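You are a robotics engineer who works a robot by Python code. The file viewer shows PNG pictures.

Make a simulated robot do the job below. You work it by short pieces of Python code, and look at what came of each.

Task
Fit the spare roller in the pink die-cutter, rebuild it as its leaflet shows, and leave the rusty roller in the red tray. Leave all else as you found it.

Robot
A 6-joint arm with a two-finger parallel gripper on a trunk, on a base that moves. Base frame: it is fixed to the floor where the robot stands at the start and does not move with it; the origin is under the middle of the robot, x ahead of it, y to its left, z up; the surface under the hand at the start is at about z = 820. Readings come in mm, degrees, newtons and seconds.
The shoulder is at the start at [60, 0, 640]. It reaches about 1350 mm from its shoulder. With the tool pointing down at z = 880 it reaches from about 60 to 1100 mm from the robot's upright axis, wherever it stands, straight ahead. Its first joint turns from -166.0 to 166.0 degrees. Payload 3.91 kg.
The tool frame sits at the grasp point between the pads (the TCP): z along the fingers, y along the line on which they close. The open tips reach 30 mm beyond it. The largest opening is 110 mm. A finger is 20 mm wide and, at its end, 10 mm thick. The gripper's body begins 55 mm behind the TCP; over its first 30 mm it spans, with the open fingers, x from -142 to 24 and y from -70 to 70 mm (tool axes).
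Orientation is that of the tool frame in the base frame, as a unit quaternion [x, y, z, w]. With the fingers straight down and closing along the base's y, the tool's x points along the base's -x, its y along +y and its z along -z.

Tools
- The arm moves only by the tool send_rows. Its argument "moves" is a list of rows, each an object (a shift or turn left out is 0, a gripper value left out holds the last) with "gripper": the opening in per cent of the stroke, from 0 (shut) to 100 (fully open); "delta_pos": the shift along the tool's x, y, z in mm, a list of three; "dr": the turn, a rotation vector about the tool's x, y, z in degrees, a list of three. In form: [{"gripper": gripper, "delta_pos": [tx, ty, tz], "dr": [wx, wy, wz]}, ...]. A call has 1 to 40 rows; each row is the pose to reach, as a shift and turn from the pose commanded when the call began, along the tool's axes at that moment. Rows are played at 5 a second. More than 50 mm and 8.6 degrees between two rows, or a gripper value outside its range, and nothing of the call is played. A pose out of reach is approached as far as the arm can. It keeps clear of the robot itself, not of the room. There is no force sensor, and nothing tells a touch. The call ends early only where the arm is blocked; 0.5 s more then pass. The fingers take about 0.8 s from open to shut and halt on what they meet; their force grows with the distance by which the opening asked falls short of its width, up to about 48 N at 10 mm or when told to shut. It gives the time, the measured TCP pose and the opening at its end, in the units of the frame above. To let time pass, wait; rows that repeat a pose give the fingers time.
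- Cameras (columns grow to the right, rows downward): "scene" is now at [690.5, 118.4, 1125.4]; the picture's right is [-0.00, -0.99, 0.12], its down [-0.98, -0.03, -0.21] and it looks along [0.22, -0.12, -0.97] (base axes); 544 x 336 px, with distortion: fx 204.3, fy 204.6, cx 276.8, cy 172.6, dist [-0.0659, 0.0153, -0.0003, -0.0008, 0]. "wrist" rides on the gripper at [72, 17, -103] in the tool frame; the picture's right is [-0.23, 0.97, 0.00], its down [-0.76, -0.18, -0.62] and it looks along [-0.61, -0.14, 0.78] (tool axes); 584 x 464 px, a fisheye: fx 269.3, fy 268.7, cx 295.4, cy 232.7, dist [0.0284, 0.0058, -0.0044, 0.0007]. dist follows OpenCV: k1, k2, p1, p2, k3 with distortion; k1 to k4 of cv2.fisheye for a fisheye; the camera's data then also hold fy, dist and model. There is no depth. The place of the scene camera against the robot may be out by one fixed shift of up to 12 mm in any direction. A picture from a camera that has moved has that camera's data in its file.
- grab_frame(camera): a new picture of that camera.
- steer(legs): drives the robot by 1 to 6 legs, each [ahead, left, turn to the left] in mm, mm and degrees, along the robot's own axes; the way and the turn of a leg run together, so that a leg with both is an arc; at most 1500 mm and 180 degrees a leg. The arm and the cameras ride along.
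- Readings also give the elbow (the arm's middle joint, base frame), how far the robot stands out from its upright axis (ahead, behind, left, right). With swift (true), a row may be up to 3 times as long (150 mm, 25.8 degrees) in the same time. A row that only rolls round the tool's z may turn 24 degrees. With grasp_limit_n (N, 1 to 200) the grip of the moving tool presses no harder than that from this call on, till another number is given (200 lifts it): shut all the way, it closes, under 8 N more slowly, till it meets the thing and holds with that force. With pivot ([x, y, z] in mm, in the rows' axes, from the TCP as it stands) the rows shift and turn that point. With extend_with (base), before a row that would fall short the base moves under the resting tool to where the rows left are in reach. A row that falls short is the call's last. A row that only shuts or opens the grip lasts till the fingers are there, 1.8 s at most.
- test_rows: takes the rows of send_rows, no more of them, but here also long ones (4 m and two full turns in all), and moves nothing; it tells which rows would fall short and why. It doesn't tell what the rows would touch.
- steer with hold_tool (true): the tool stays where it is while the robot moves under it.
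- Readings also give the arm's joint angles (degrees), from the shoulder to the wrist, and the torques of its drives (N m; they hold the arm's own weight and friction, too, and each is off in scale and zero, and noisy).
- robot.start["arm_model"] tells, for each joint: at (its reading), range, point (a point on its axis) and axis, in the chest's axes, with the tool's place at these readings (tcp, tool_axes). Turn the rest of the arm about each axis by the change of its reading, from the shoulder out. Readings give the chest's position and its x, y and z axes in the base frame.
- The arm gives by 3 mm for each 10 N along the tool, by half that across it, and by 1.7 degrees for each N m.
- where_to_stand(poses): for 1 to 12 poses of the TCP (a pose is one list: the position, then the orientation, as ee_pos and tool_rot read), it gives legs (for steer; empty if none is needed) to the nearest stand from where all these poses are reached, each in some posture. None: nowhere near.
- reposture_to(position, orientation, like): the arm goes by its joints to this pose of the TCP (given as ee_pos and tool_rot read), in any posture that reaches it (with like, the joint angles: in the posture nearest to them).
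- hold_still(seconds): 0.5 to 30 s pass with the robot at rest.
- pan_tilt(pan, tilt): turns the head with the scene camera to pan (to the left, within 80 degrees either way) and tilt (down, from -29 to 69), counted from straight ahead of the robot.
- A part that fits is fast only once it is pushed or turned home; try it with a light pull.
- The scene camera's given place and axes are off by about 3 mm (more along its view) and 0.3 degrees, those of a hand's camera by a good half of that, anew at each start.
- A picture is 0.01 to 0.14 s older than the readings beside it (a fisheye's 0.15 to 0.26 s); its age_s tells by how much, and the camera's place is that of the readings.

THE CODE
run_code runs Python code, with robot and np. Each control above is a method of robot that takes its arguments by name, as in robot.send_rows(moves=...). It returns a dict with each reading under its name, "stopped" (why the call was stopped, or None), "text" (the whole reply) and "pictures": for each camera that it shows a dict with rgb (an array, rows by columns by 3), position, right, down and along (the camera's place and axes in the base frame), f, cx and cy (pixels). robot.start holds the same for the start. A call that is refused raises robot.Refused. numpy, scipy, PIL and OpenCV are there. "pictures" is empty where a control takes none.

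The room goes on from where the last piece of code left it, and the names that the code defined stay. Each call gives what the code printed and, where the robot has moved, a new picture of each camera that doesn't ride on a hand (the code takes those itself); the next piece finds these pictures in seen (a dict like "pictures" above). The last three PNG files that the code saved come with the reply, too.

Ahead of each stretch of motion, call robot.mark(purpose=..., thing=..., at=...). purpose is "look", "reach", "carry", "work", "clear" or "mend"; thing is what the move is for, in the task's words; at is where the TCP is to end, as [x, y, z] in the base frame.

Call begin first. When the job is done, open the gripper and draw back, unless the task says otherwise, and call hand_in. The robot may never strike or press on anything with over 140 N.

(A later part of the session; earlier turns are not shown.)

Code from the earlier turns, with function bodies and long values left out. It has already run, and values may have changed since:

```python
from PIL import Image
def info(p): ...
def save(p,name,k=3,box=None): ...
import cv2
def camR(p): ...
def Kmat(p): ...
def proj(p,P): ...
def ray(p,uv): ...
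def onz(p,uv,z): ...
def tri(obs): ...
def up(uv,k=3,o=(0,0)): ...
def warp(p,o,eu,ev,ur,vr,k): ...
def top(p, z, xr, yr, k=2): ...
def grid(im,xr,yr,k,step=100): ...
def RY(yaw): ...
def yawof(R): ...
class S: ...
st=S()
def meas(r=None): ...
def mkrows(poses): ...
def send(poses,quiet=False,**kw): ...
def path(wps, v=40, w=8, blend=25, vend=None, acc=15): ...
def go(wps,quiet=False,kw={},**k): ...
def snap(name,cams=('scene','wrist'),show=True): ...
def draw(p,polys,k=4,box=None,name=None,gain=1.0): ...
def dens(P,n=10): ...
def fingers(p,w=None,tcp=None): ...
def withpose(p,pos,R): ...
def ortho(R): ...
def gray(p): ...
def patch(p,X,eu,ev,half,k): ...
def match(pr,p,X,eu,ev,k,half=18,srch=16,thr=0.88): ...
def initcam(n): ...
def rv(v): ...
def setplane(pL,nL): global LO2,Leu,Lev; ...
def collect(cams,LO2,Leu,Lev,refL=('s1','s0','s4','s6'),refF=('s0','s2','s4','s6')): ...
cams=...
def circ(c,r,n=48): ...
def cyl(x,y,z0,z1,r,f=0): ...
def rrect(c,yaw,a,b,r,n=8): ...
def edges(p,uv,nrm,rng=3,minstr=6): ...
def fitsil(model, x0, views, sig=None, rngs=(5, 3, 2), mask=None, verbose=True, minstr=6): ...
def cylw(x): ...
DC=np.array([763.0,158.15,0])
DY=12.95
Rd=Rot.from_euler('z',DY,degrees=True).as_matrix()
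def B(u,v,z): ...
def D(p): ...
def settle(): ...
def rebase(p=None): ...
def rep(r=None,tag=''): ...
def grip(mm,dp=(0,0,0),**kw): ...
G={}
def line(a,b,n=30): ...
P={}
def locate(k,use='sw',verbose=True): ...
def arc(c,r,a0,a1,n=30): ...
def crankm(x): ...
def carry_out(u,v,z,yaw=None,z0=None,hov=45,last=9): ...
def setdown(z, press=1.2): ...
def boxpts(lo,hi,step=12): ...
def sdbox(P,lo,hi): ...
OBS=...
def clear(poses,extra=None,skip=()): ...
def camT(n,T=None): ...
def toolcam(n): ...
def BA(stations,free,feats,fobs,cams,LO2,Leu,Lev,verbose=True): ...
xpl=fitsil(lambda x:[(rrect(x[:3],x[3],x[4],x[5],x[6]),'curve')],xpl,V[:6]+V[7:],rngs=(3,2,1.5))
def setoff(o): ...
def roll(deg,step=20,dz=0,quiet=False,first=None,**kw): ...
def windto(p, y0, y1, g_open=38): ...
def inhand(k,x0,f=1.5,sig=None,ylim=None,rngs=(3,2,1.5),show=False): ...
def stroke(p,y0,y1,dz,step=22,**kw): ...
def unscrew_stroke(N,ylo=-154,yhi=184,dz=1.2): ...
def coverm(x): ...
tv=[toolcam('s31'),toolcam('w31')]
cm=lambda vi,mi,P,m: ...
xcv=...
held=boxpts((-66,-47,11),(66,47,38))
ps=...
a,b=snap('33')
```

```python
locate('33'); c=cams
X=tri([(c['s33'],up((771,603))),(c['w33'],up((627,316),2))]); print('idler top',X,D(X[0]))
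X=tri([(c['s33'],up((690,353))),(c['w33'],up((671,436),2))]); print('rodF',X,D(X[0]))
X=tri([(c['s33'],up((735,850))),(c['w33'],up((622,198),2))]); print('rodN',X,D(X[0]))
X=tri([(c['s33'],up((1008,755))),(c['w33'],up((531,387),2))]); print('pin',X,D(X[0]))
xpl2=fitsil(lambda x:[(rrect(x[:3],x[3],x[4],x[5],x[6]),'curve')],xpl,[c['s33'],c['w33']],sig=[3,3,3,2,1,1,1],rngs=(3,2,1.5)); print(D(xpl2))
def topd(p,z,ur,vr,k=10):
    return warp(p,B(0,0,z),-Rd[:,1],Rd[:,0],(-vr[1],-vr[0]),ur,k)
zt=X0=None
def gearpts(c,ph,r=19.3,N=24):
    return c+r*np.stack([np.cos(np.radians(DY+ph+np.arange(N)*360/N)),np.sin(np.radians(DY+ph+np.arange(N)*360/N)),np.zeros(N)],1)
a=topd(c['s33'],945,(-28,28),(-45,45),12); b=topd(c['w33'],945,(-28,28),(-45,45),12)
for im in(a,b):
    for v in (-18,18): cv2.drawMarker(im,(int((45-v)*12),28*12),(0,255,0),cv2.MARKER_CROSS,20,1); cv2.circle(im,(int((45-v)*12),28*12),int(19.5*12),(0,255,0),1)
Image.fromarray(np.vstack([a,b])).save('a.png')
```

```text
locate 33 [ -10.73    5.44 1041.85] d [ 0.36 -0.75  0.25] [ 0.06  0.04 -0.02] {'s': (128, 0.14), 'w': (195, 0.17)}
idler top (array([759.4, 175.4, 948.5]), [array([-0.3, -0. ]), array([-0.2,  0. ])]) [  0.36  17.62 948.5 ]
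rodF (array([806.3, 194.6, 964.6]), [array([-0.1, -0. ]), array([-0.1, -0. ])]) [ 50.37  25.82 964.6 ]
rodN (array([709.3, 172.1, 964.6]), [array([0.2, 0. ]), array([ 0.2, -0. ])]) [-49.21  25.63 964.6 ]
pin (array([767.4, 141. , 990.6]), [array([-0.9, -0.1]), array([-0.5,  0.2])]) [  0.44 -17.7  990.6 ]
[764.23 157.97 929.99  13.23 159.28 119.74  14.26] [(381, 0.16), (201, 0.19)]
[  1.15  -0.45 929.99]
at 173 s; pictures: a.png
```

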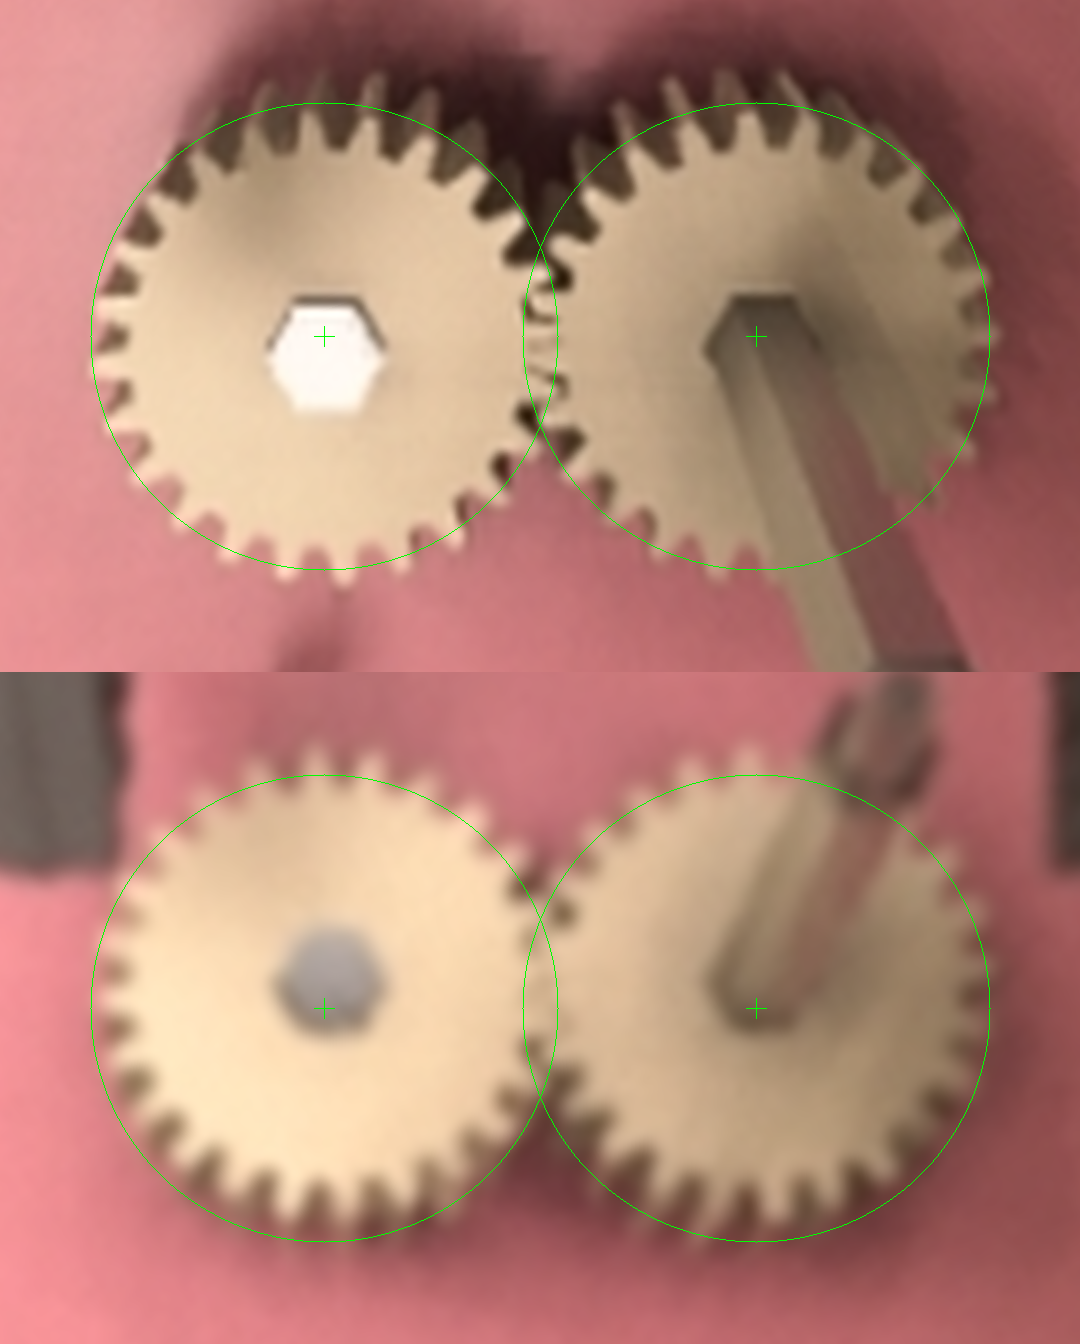

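```python
ID=(0.4,17.65); DR=(0.4,-17.85); NF=(50.1,25.8); NN=(-49.3,25.6)
OBS['dc']=((-80,-60,820),(80,60,930)); OBS['rodF']=((47,23,820),(53,29,965)); OBS['rodN']=((-53,23,820),(-47,29,965))
robot.mark(purpose="reach", thing="gear on the short shaft", at=B(*ID,970.5).tolist())
ps=path([(B(*ID,1028),DY+80,50),(B(*ID,1000),DY+90,50),(B(*ID,985),DY+90,49)],v=40,w=8.2,blend=15,vend=8)
print(len(ps),clear(ps)); send(ps)
a,b=snap('34')
```

```text
15 [(('fing', 'shaft'), 10), (('fing', 'rodF'), 12), (('fing', 'rodN'), 13), (('fing', 'dc'), 25), (('body', 'shaft'), 46), (('head', 'rodF'), 51)]
 t 177.0 uvz [  0.1  17.5 986. ] err [-0.3 -0.2  1. ] pure [-2.  -0.7  1.9] yaw 103.1 rerr [-0.07 -0.09  0.12] open 49.3 q [-14.2, 12.0, 0.0, 84.6, -0.1, 83.3, -88.8] tq [-1.15, -35.43, -0.48, -20.92, 0.19, -0.07, 0.0]
at 177 s; pictures: scene, s.png, w.png
```

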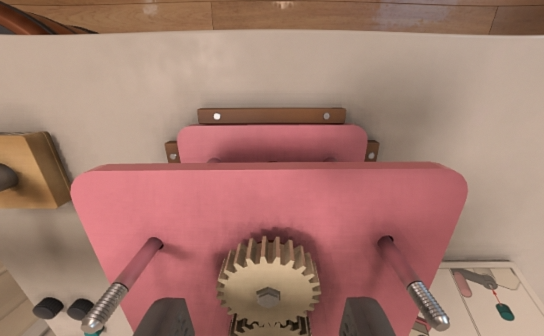

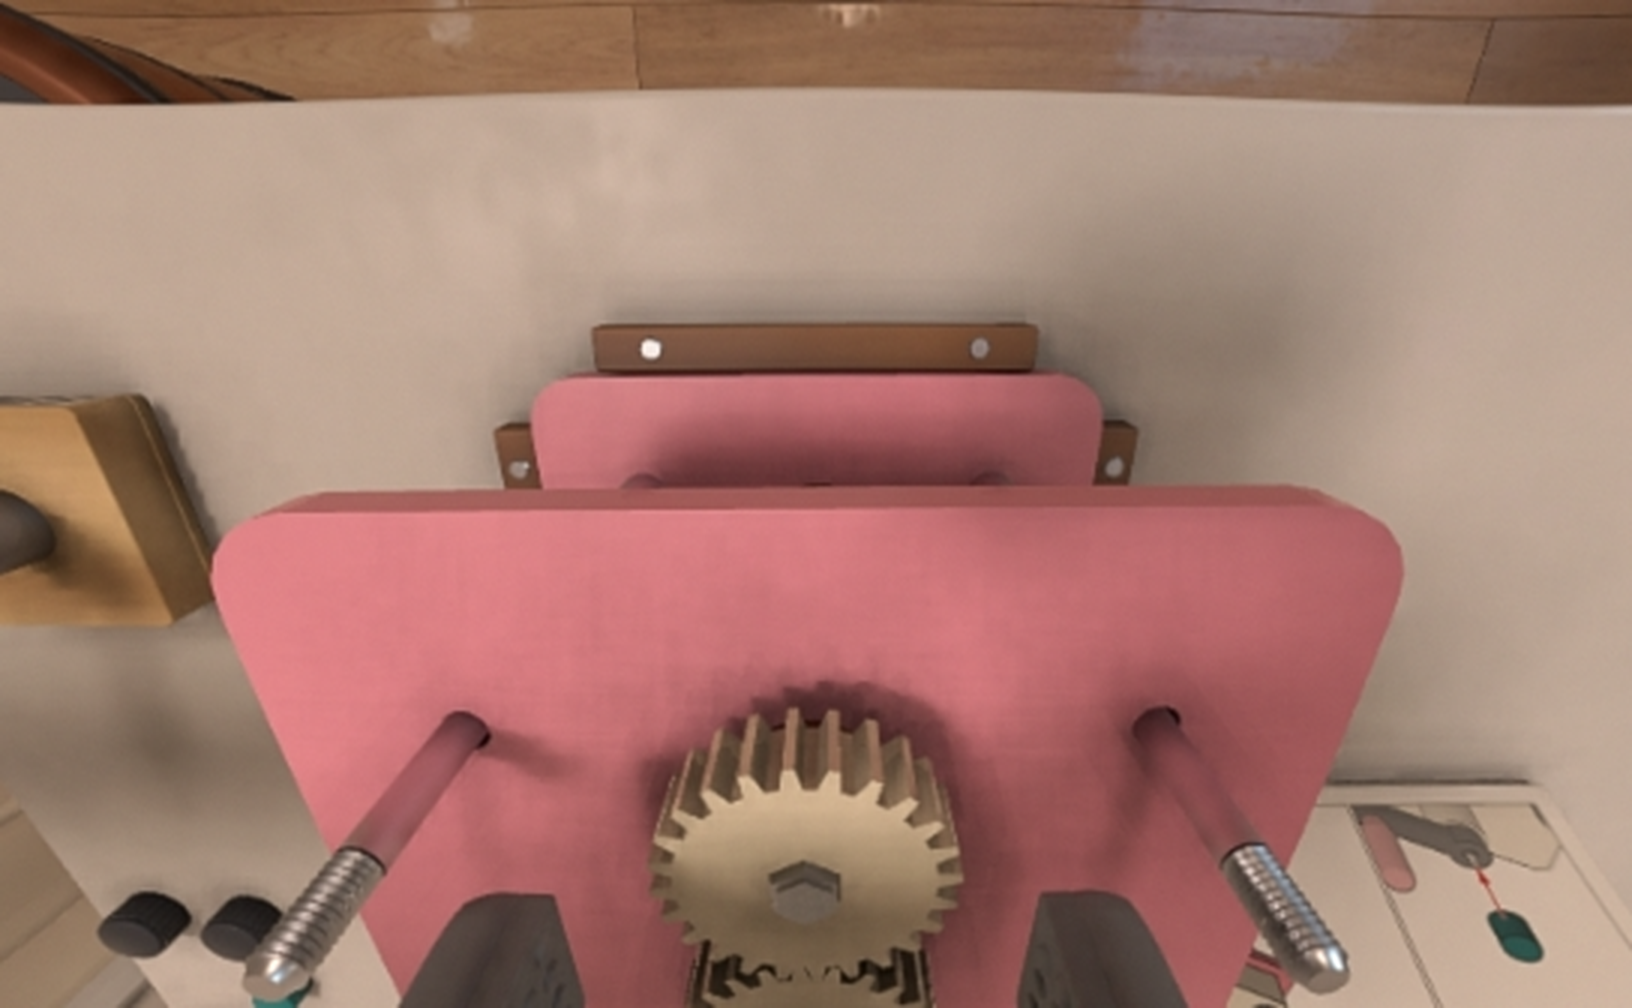

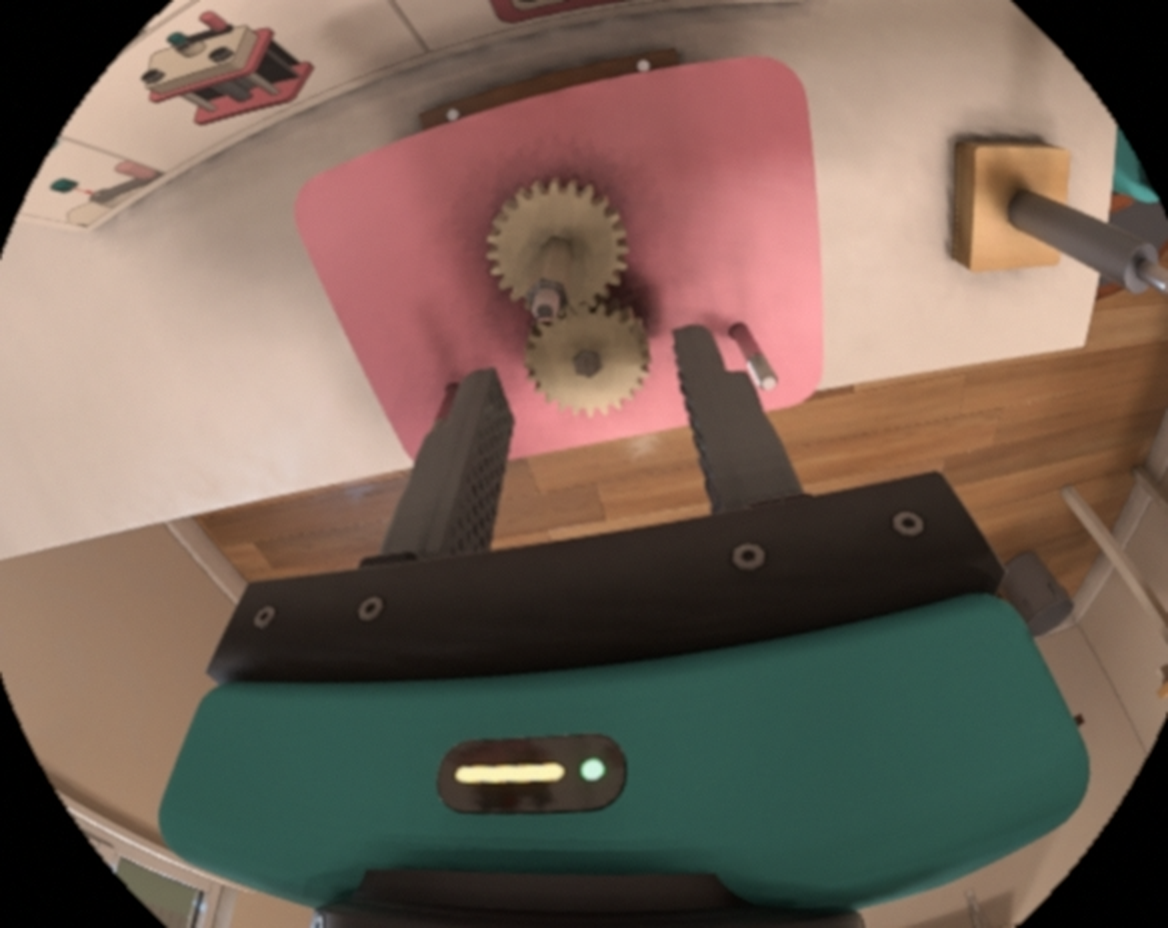

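```python
cams['s34']=camT('s34')
def onv(p,uv,v):
    r_=Rd.T@ray(p,uv); o=Rd.T@(p['position']-DC); return np.round(o+r_*(v-o[1])/r_[1],1)
def onu(p,uv,u):
    r_=Rd.T@ray(p,uv); o=Rd.T@(p['position']-DC); return np.round(o+r_*(u-o[0])/r_[0],1)
q=cams['s34']
print('gear',onv(q,up((792,770)),36.8),onv(q,up((793,708)),36.8),'plate',onv(q,up((816,507)),59.4),onv(q,up((816,486)),59.4))
cams['s27']=camT('s27'); locate('27','s'); q=cams['s27']; print('plate end',onu(q,up((760,495)),-78.6),onu(q,up((760,473)),-78.6))
go([(B(*ID,969.0),DY+90,48)],v=8,acc=5,vend=4)
robot.mark(purpose="work", thing="gear on the short shaft", at=B(*ID,1010).tolist())
send([(st.p,st.R,0)],grasp_limit_n=25); G['gearI']=meas()
a,b=snap('35',show=False); save(a,'s.png',5,(150,220,400,336)); save(b,'w.png',5,(220,100,380,260))
```

```text
gear [ -0.6  36.8 948.8] [ -0.9  36.8 938.8] plate [  1.9  59.4 930.2] [  1.8  59.4 922.7]
locate 27 [ -50.83   23.8  1006.18] d [-0.41 -0.57  1.18] [-0.2   0.05  0.02] {'s': (65, 0.2)}
plate end [-78.6   5.6 927.3] [-78.6   4.5 916.7]
 t 178.2 uvz [  1.4  19.8 969. ] err [1.  2.2 0. ] pure [-0.7  1.7  0.9] yaw 103.1 rerr [-0.25  0.05  0.12] open 48.1 q [-14.2, 12.1, 0.0, 86.1, -0.2, 81.8, -88.8] tq [-1.41, -36.49, -0.55, -20.87, 0.05, -0.05, 0.02] 
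 t 179.5 uvz [  1.2  17.7 968.8] err [ 0.8  0.1 -0.2] pure [-0.9 -0.4  0.7] yaw 102.9 rerr [ 0.09 -0.07 -0.04] open 34.3 q [-14.1, 12.0, 0.0, 86.1, 0.1, 81.5, -88.9] tq [-0.76, -34.48, -0.24, -20.72, 0.0, -0.13, 0.02]
at 180 s; pictures: scene, s.png, w.png
```

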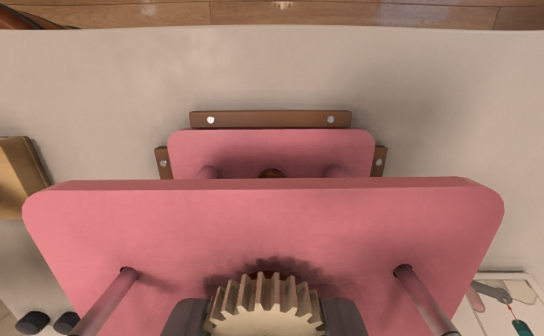

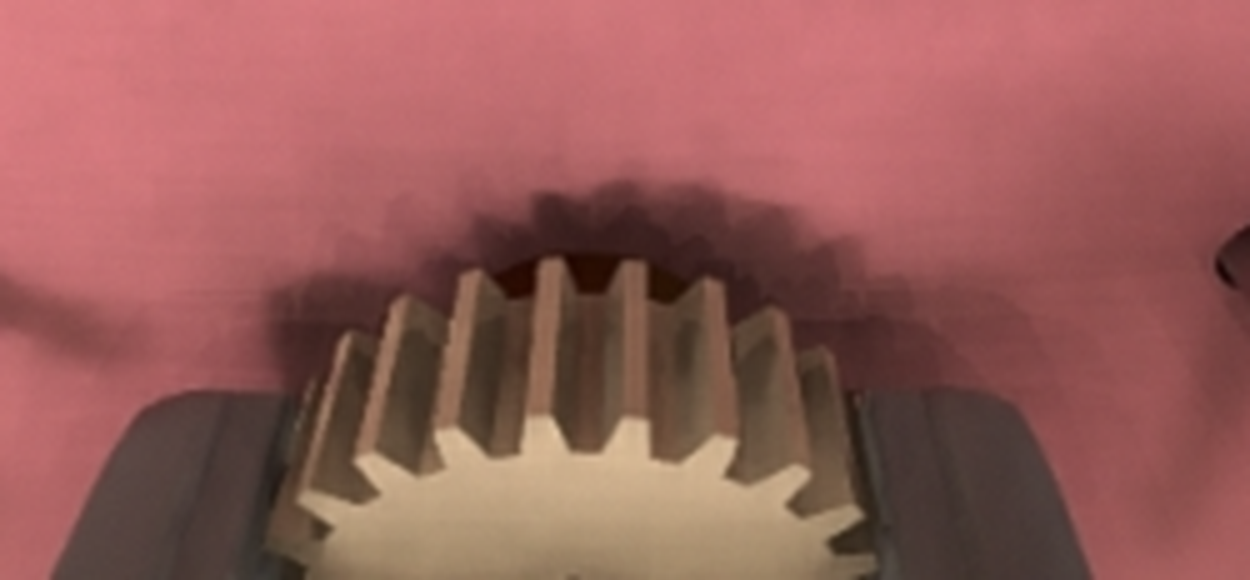

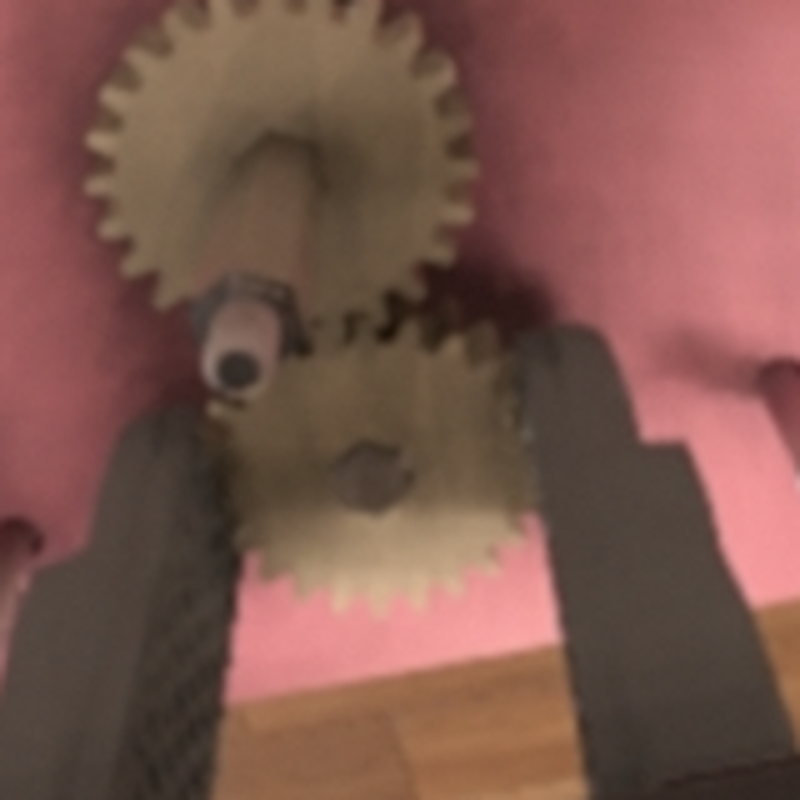

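```python
go([(st.p+np.array([0,0,45]),None,None)],v=14,acc=4,vend=12)
a,b=snap('36')
```

```text
t 181.2 uvz [   0.2   15.5 1014.5] err [-0.2 -2.1  0.5] pure [-1.9 -2.6  1.4] yaw 102.9 rerr [ 0.02 -0.16 -0.04] open 34.3 q [-14.0, 11.9, 0.0, 81.6, 0.1, 86.3, -89.0] tq [-1.69, -35.7, -0.35, -20.97, -0.16, -0.05, -0.03]
at 181 s; pictures: scene, s.png, w.png
```

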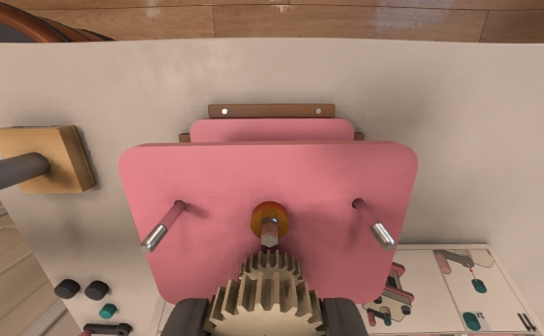

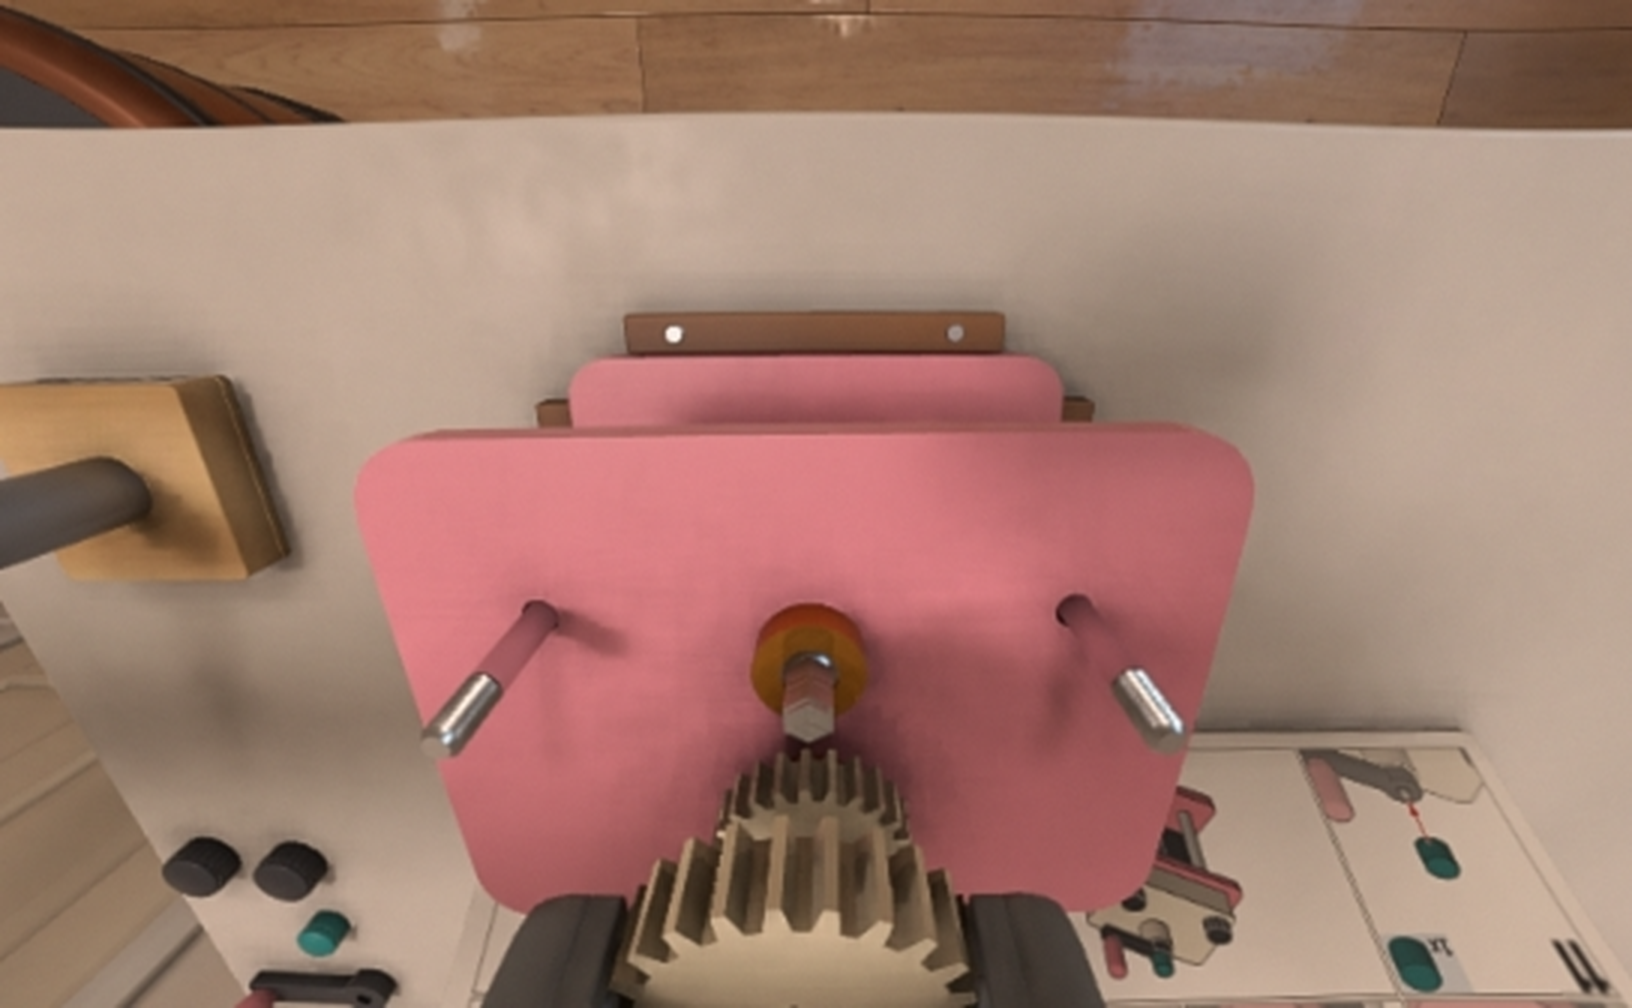

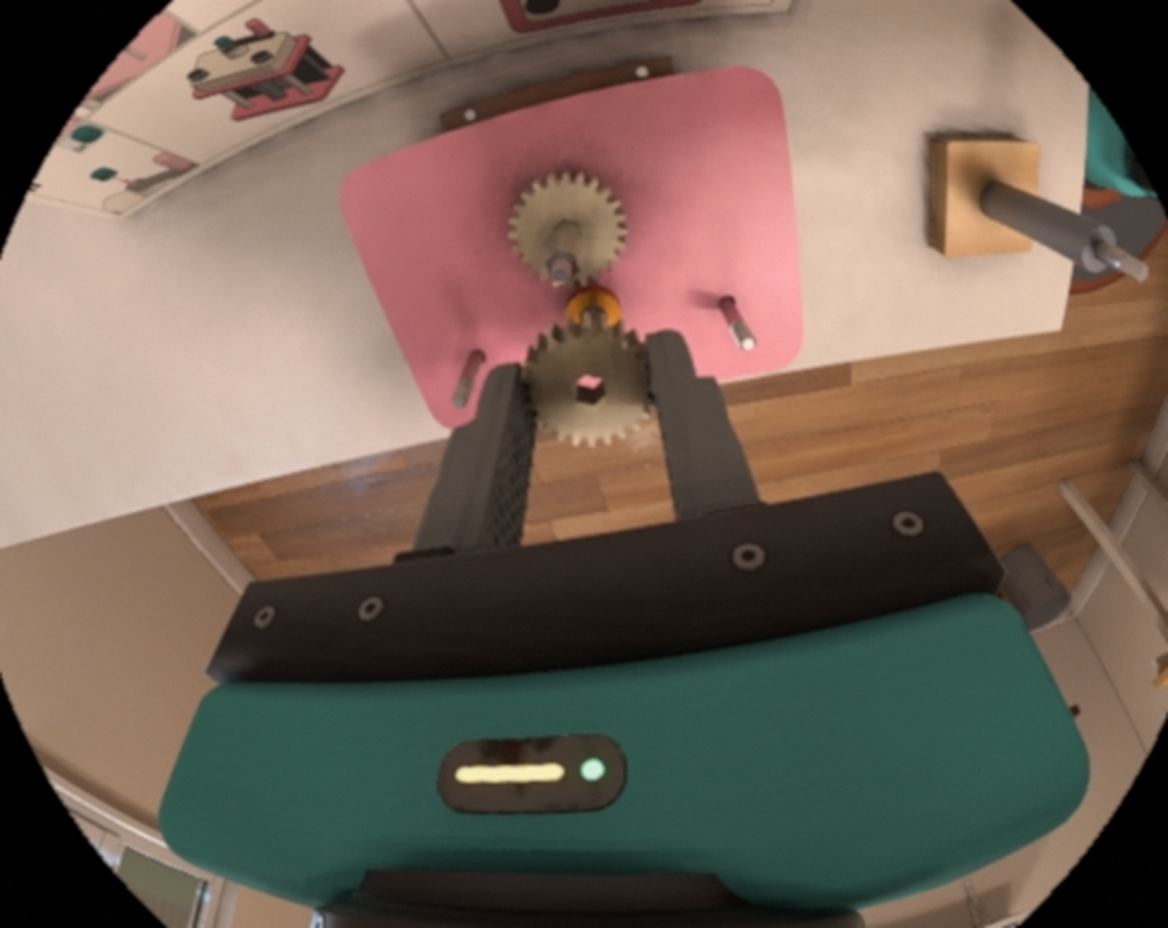

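```python
def gearin(k,show=True):
    tv=[toolcam('s'+k),toolcam('w'+k)]
    a=warp(tv[1],np.array([0,0,-20.5]),np.array([0,-1.,0]),np.array([1.,0,0]),(-25,25),(-25,25),16)
    cv2.circle(a,(400,400),int(19.3*16),(0,255,0),1); cv2.drawMarker(a,(400,400),(0,255,0),cv2.MARKER_CROSS,20,1)
    b=draw(tv[0],[circ((0,0,-20.5),19.3),circ((0,0,-31),19.3)],5,(190,176,350,336))
    Image.fromarray(np.hstack([a,b])).save('a.png')
gearin('36')
robot.mark(purpose="carry", thing="gear from the short shaft", at=B(-305,-130,852).tolist())
ps=path([(B(-30,20,1035),DY+85,None),(B(-150,-20,1035),DY+55,None),(B(-285,-105,985),DY+15,None),(B(-305,-130,900),DY,None),(B(-305,-130,860),DY,None)],v=45,w=8.2,blend=40,vend=10)
print(len(ps),clear(ps,skip=('table',))); send(ps)
setdown(851.6,0.8); P['gearI']=meas()
robot.mark(purpose="clear", thing="gear from the short shaft", at=B(-305,-130,900).tolist())
grip(47)
robot.mark(purpose="reach", thing="gear on the long shaft", at=B(*DR,969).tolist())
ps=path([(B(-305,-130,905),DY,47),(B(-285,-105,990),DY+15,48),(B(-130,-30,1040),DY+60,48),(B(*DR,1040),DY+90,49),(B(*DR,990),DY+90,49)],v=45,w=8.2,blend=30,vend=10)
print(len(ps),clear(ps,skip=('table',))); send(ps)
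a,b=snap('37')
```

```text
16 [(('fing', 'shaft'), 21), (('fing', 'rodN'), 38), (('head', 'leaf'), 51), (('fing', 'rodF'), 55), (('fing', 'spare'), 60), (('head', 'spare'), 62)]
 t 185.5 uvz [-304.1 -129.5  861.6] err [0.9 0.5 1.6] pure [-0.8 -0.   2.5] yaw 13.2 rerr [ 0.35 -0.08  0.26] open 34.3 q [4.8, -13.2, 0.0, 124.9, 0.3, 68.1, -18.2] tq [-1.47, -9.94, -0.41, -20.47, -0.05, -0.12, 0.03] 
 t 186.3 uvz [-305.9 -130.2  850.9] err [-0.9 -0.2  1.7] pure [-2.6 -0.7  2.6] yaw 13.2 rerr [ 0.25 -0.2   0.26] open 34.3 q [4.9, -13.0, 0.0, 125.9, 0.3, 66.9, -18.3] tq [-1.76, -7.98, 0.18, -17.78, -0.16, 0.14, 0.13] 
 t 186.8 uvz [-305.7 -129.1  850.8] err [-0.7  0.9  1.6] pure [-2.4  0.4  2.5] yaw 12.9 rerr [ 0.13 -0.1  -0.09] open 47.1 q [4.8, -13.0, 0.0, 126.0, 0.1, 66.7, -17.6] tq [-0.89, -9.84, -0.15, -20.55, -0.05, -0.04, -0.01] 
17 [(('fing', 'shaft'), 16), (('fing', 'dc'), 30), (('fing', 'rodF'), 33), (('fing', 'rodN'), 33), (('head', 'rodF'), 38), (('head', 'rodN'), 38)]
 t 191.6 uvz [  1.  -17.7 991.1] err [0.7 0.1 1.1] pure [-1.  -0.4  2. ] yaw 103.1 rerr [0.07 0.09 0.12] open 47.9 q [-11.2, 12.0, 0.0, 83.9, 0.0, 84.0, -91.8] tq [-1.27, -34.86, -0.36, -20.68, -0.02, -0.07, -0.02]
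at 192 s; pictures: scene, a.png, s.png, w.png
```

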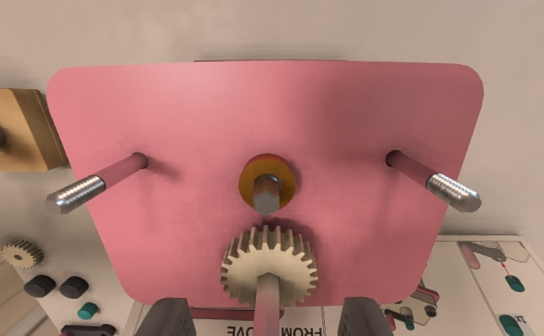

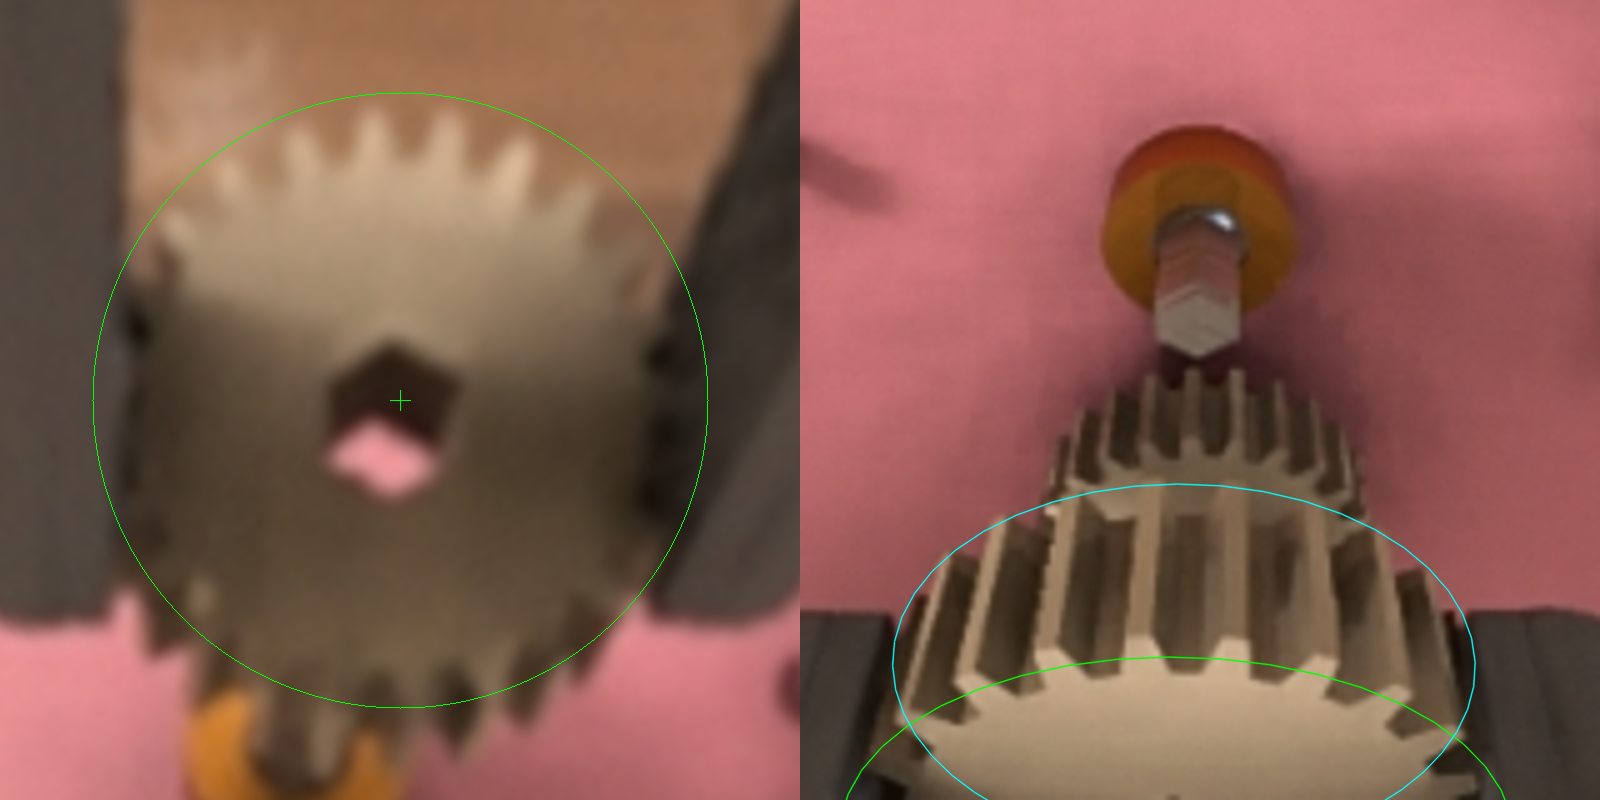

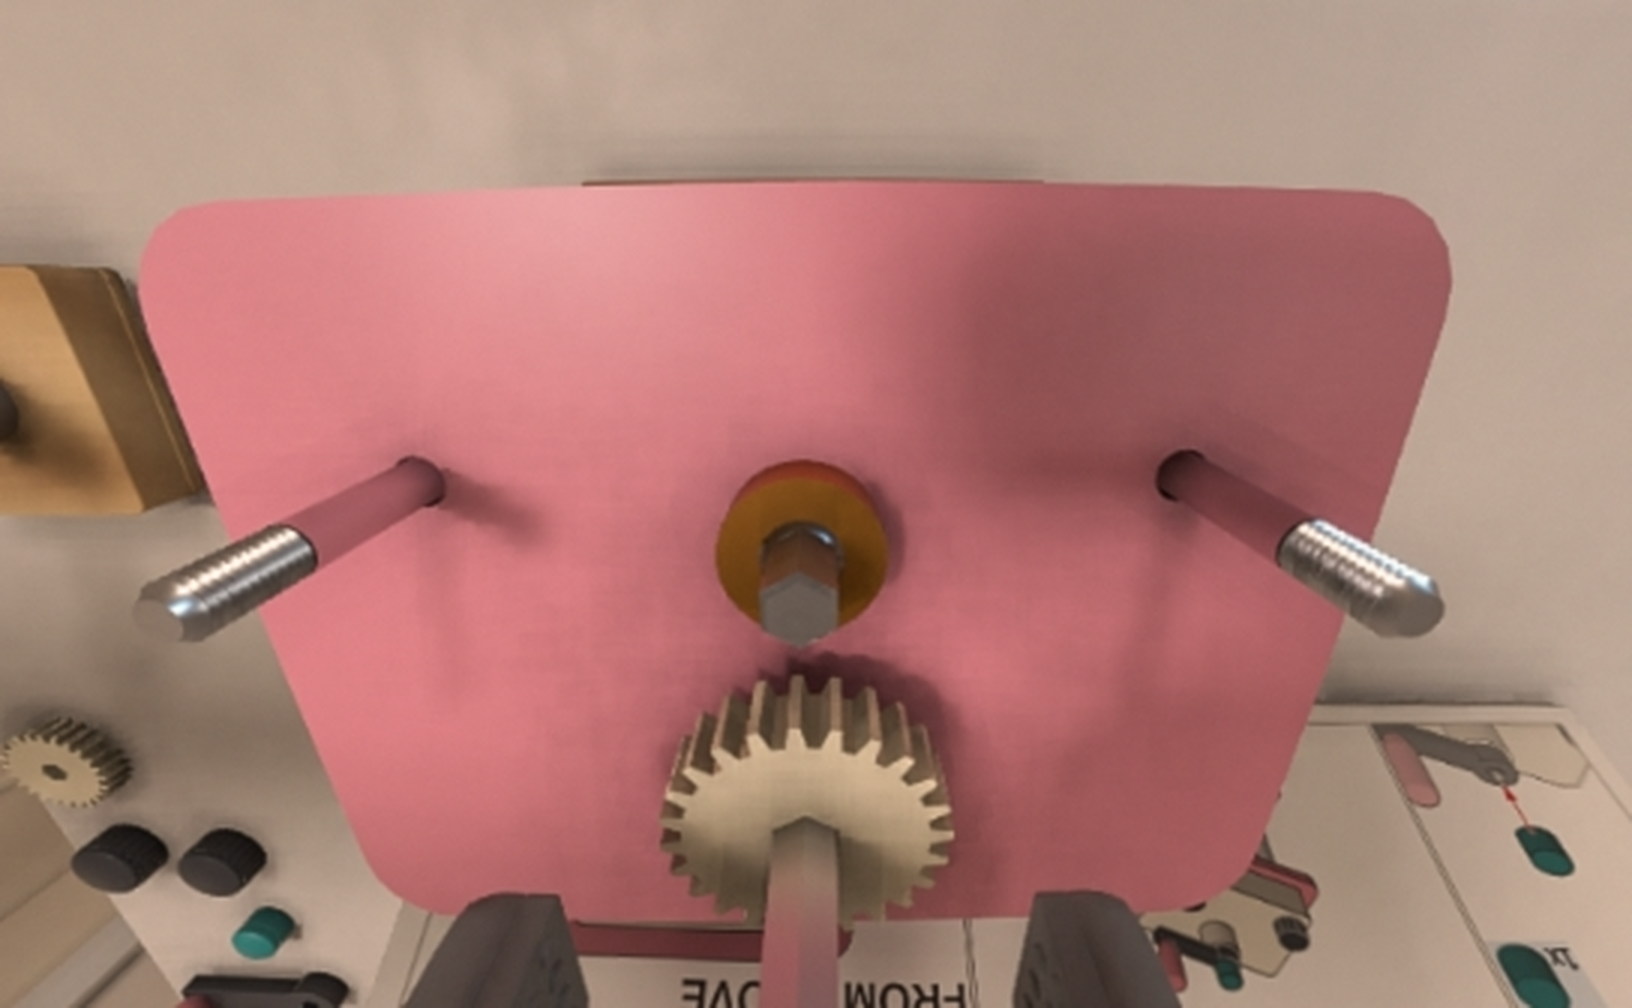

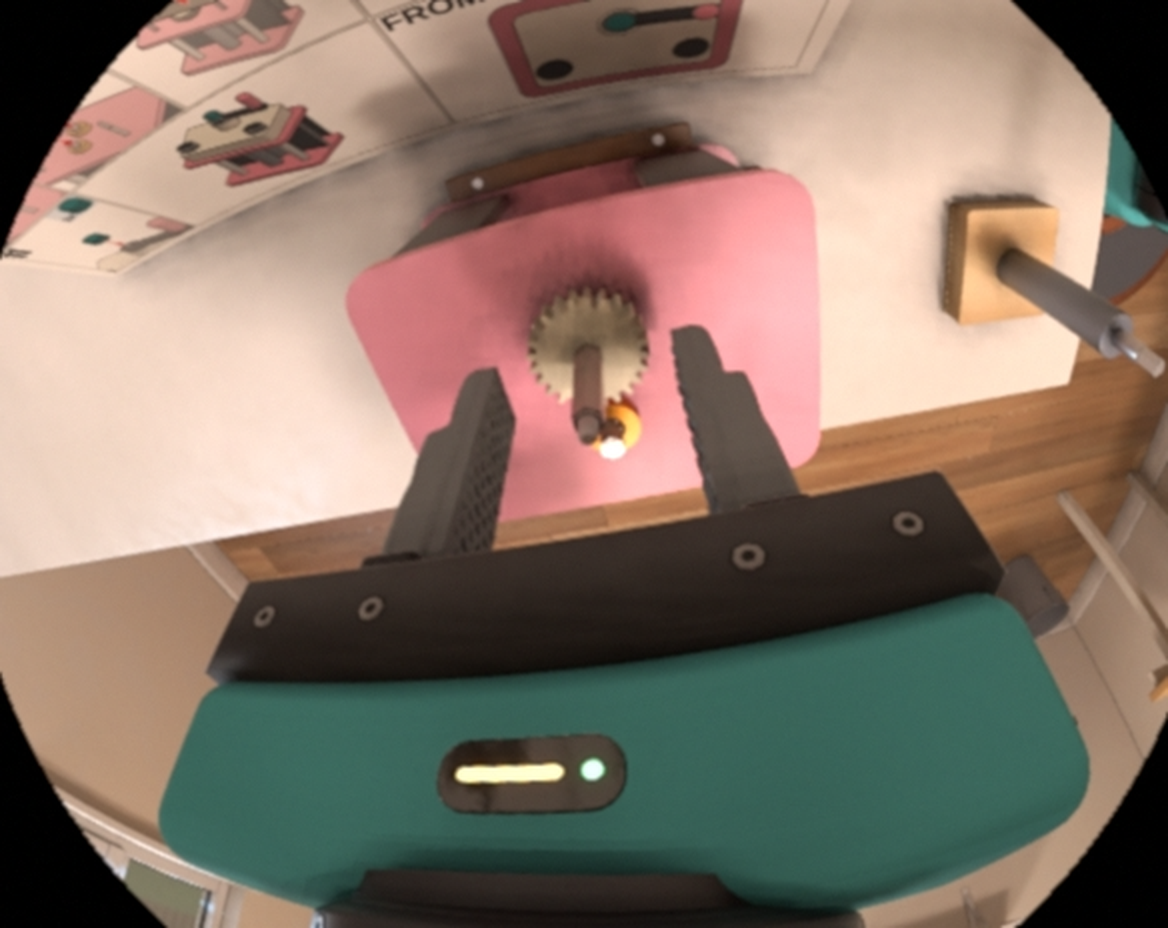

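```python
go([(B(DR[0]-.4,DR[1],968.5),DY+90,47)],v=10,acc=5,vend=4)
robot.mark(purpose="work", thing="gear on the long shaft", at=B(*DR,1040).tolist())
send([(st.p,st.R,0)],grasp_limit_n=25); G['gearD']=meas()
go([(st.p+np.array([0,0,16]),None,None)],v=8,acc=4,vend=8)
if st.r['joint torques'][3]>-25: go([(st.p+np.array([0,0,56]),None,None)],v=12,acc=8,vend=12)
a,b=snap('38')
```

```text
t 193.0 uvz [ -0.8 -18.  970.4] err [-0.8 -0.2  1.9] pure [-2.5 -0.7  2.8] yaw 103.1 rerr [-0.02  0.16  0.12] open 47.2 q [-11.3, 12.0, 0.0, 86.3, 0.0, 81.7, -91.7] tq [-2.1, -35.71, -0.1, -20.49, 0.06, -0.07, 0.0] 
 t 194.2 uvz [ -0.6 -18.6 970.4] err [-0.6 -0.7  1.9] pure [-2.3 -1.2  2.8] yaw 103.1 rerr [ 0.02 -0.16  0.12] open 34.2 q [-11.2, 11.9, 0.0, 86.4, 0.0, 81.4, -91.8] tq [-1.86, -34.93, -0.38, -20.77, 0.01, -0.01, 0.08] 
 t 195.2 uvz [ -0.  -17.9 983.6] err [-0.  -0.1 -0.9] pure [-1.7 -0.6  0. ] yaw 103.1 rerr [ 0.02 -0.16  0.12] open 34.2 q [-11.3, 11.8, 0.0, 85.0, -0.1, 82.9, -91.7] tq [-1.47, -35.37, 0.34, -21.44, -0.08, 0.2, 0.03] 
 t 196.8 uvz [  -0.1  -17.9 1041.9] err [-0.1 -0.   1.4] pure [-1.8 -0.5  2.3] yaw 103.1 rerr [-0.07 -0.09  0.12] open 34.2 q [-11.2, 12.0, 0.0, 78.6, -0.1, 89.1, -91.8] tq [-1.43, -34.95, 0.07, -21.07, -0.04, -0.09, 0.12]
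at 197 s; pictures: scene, s.png, w.png
```

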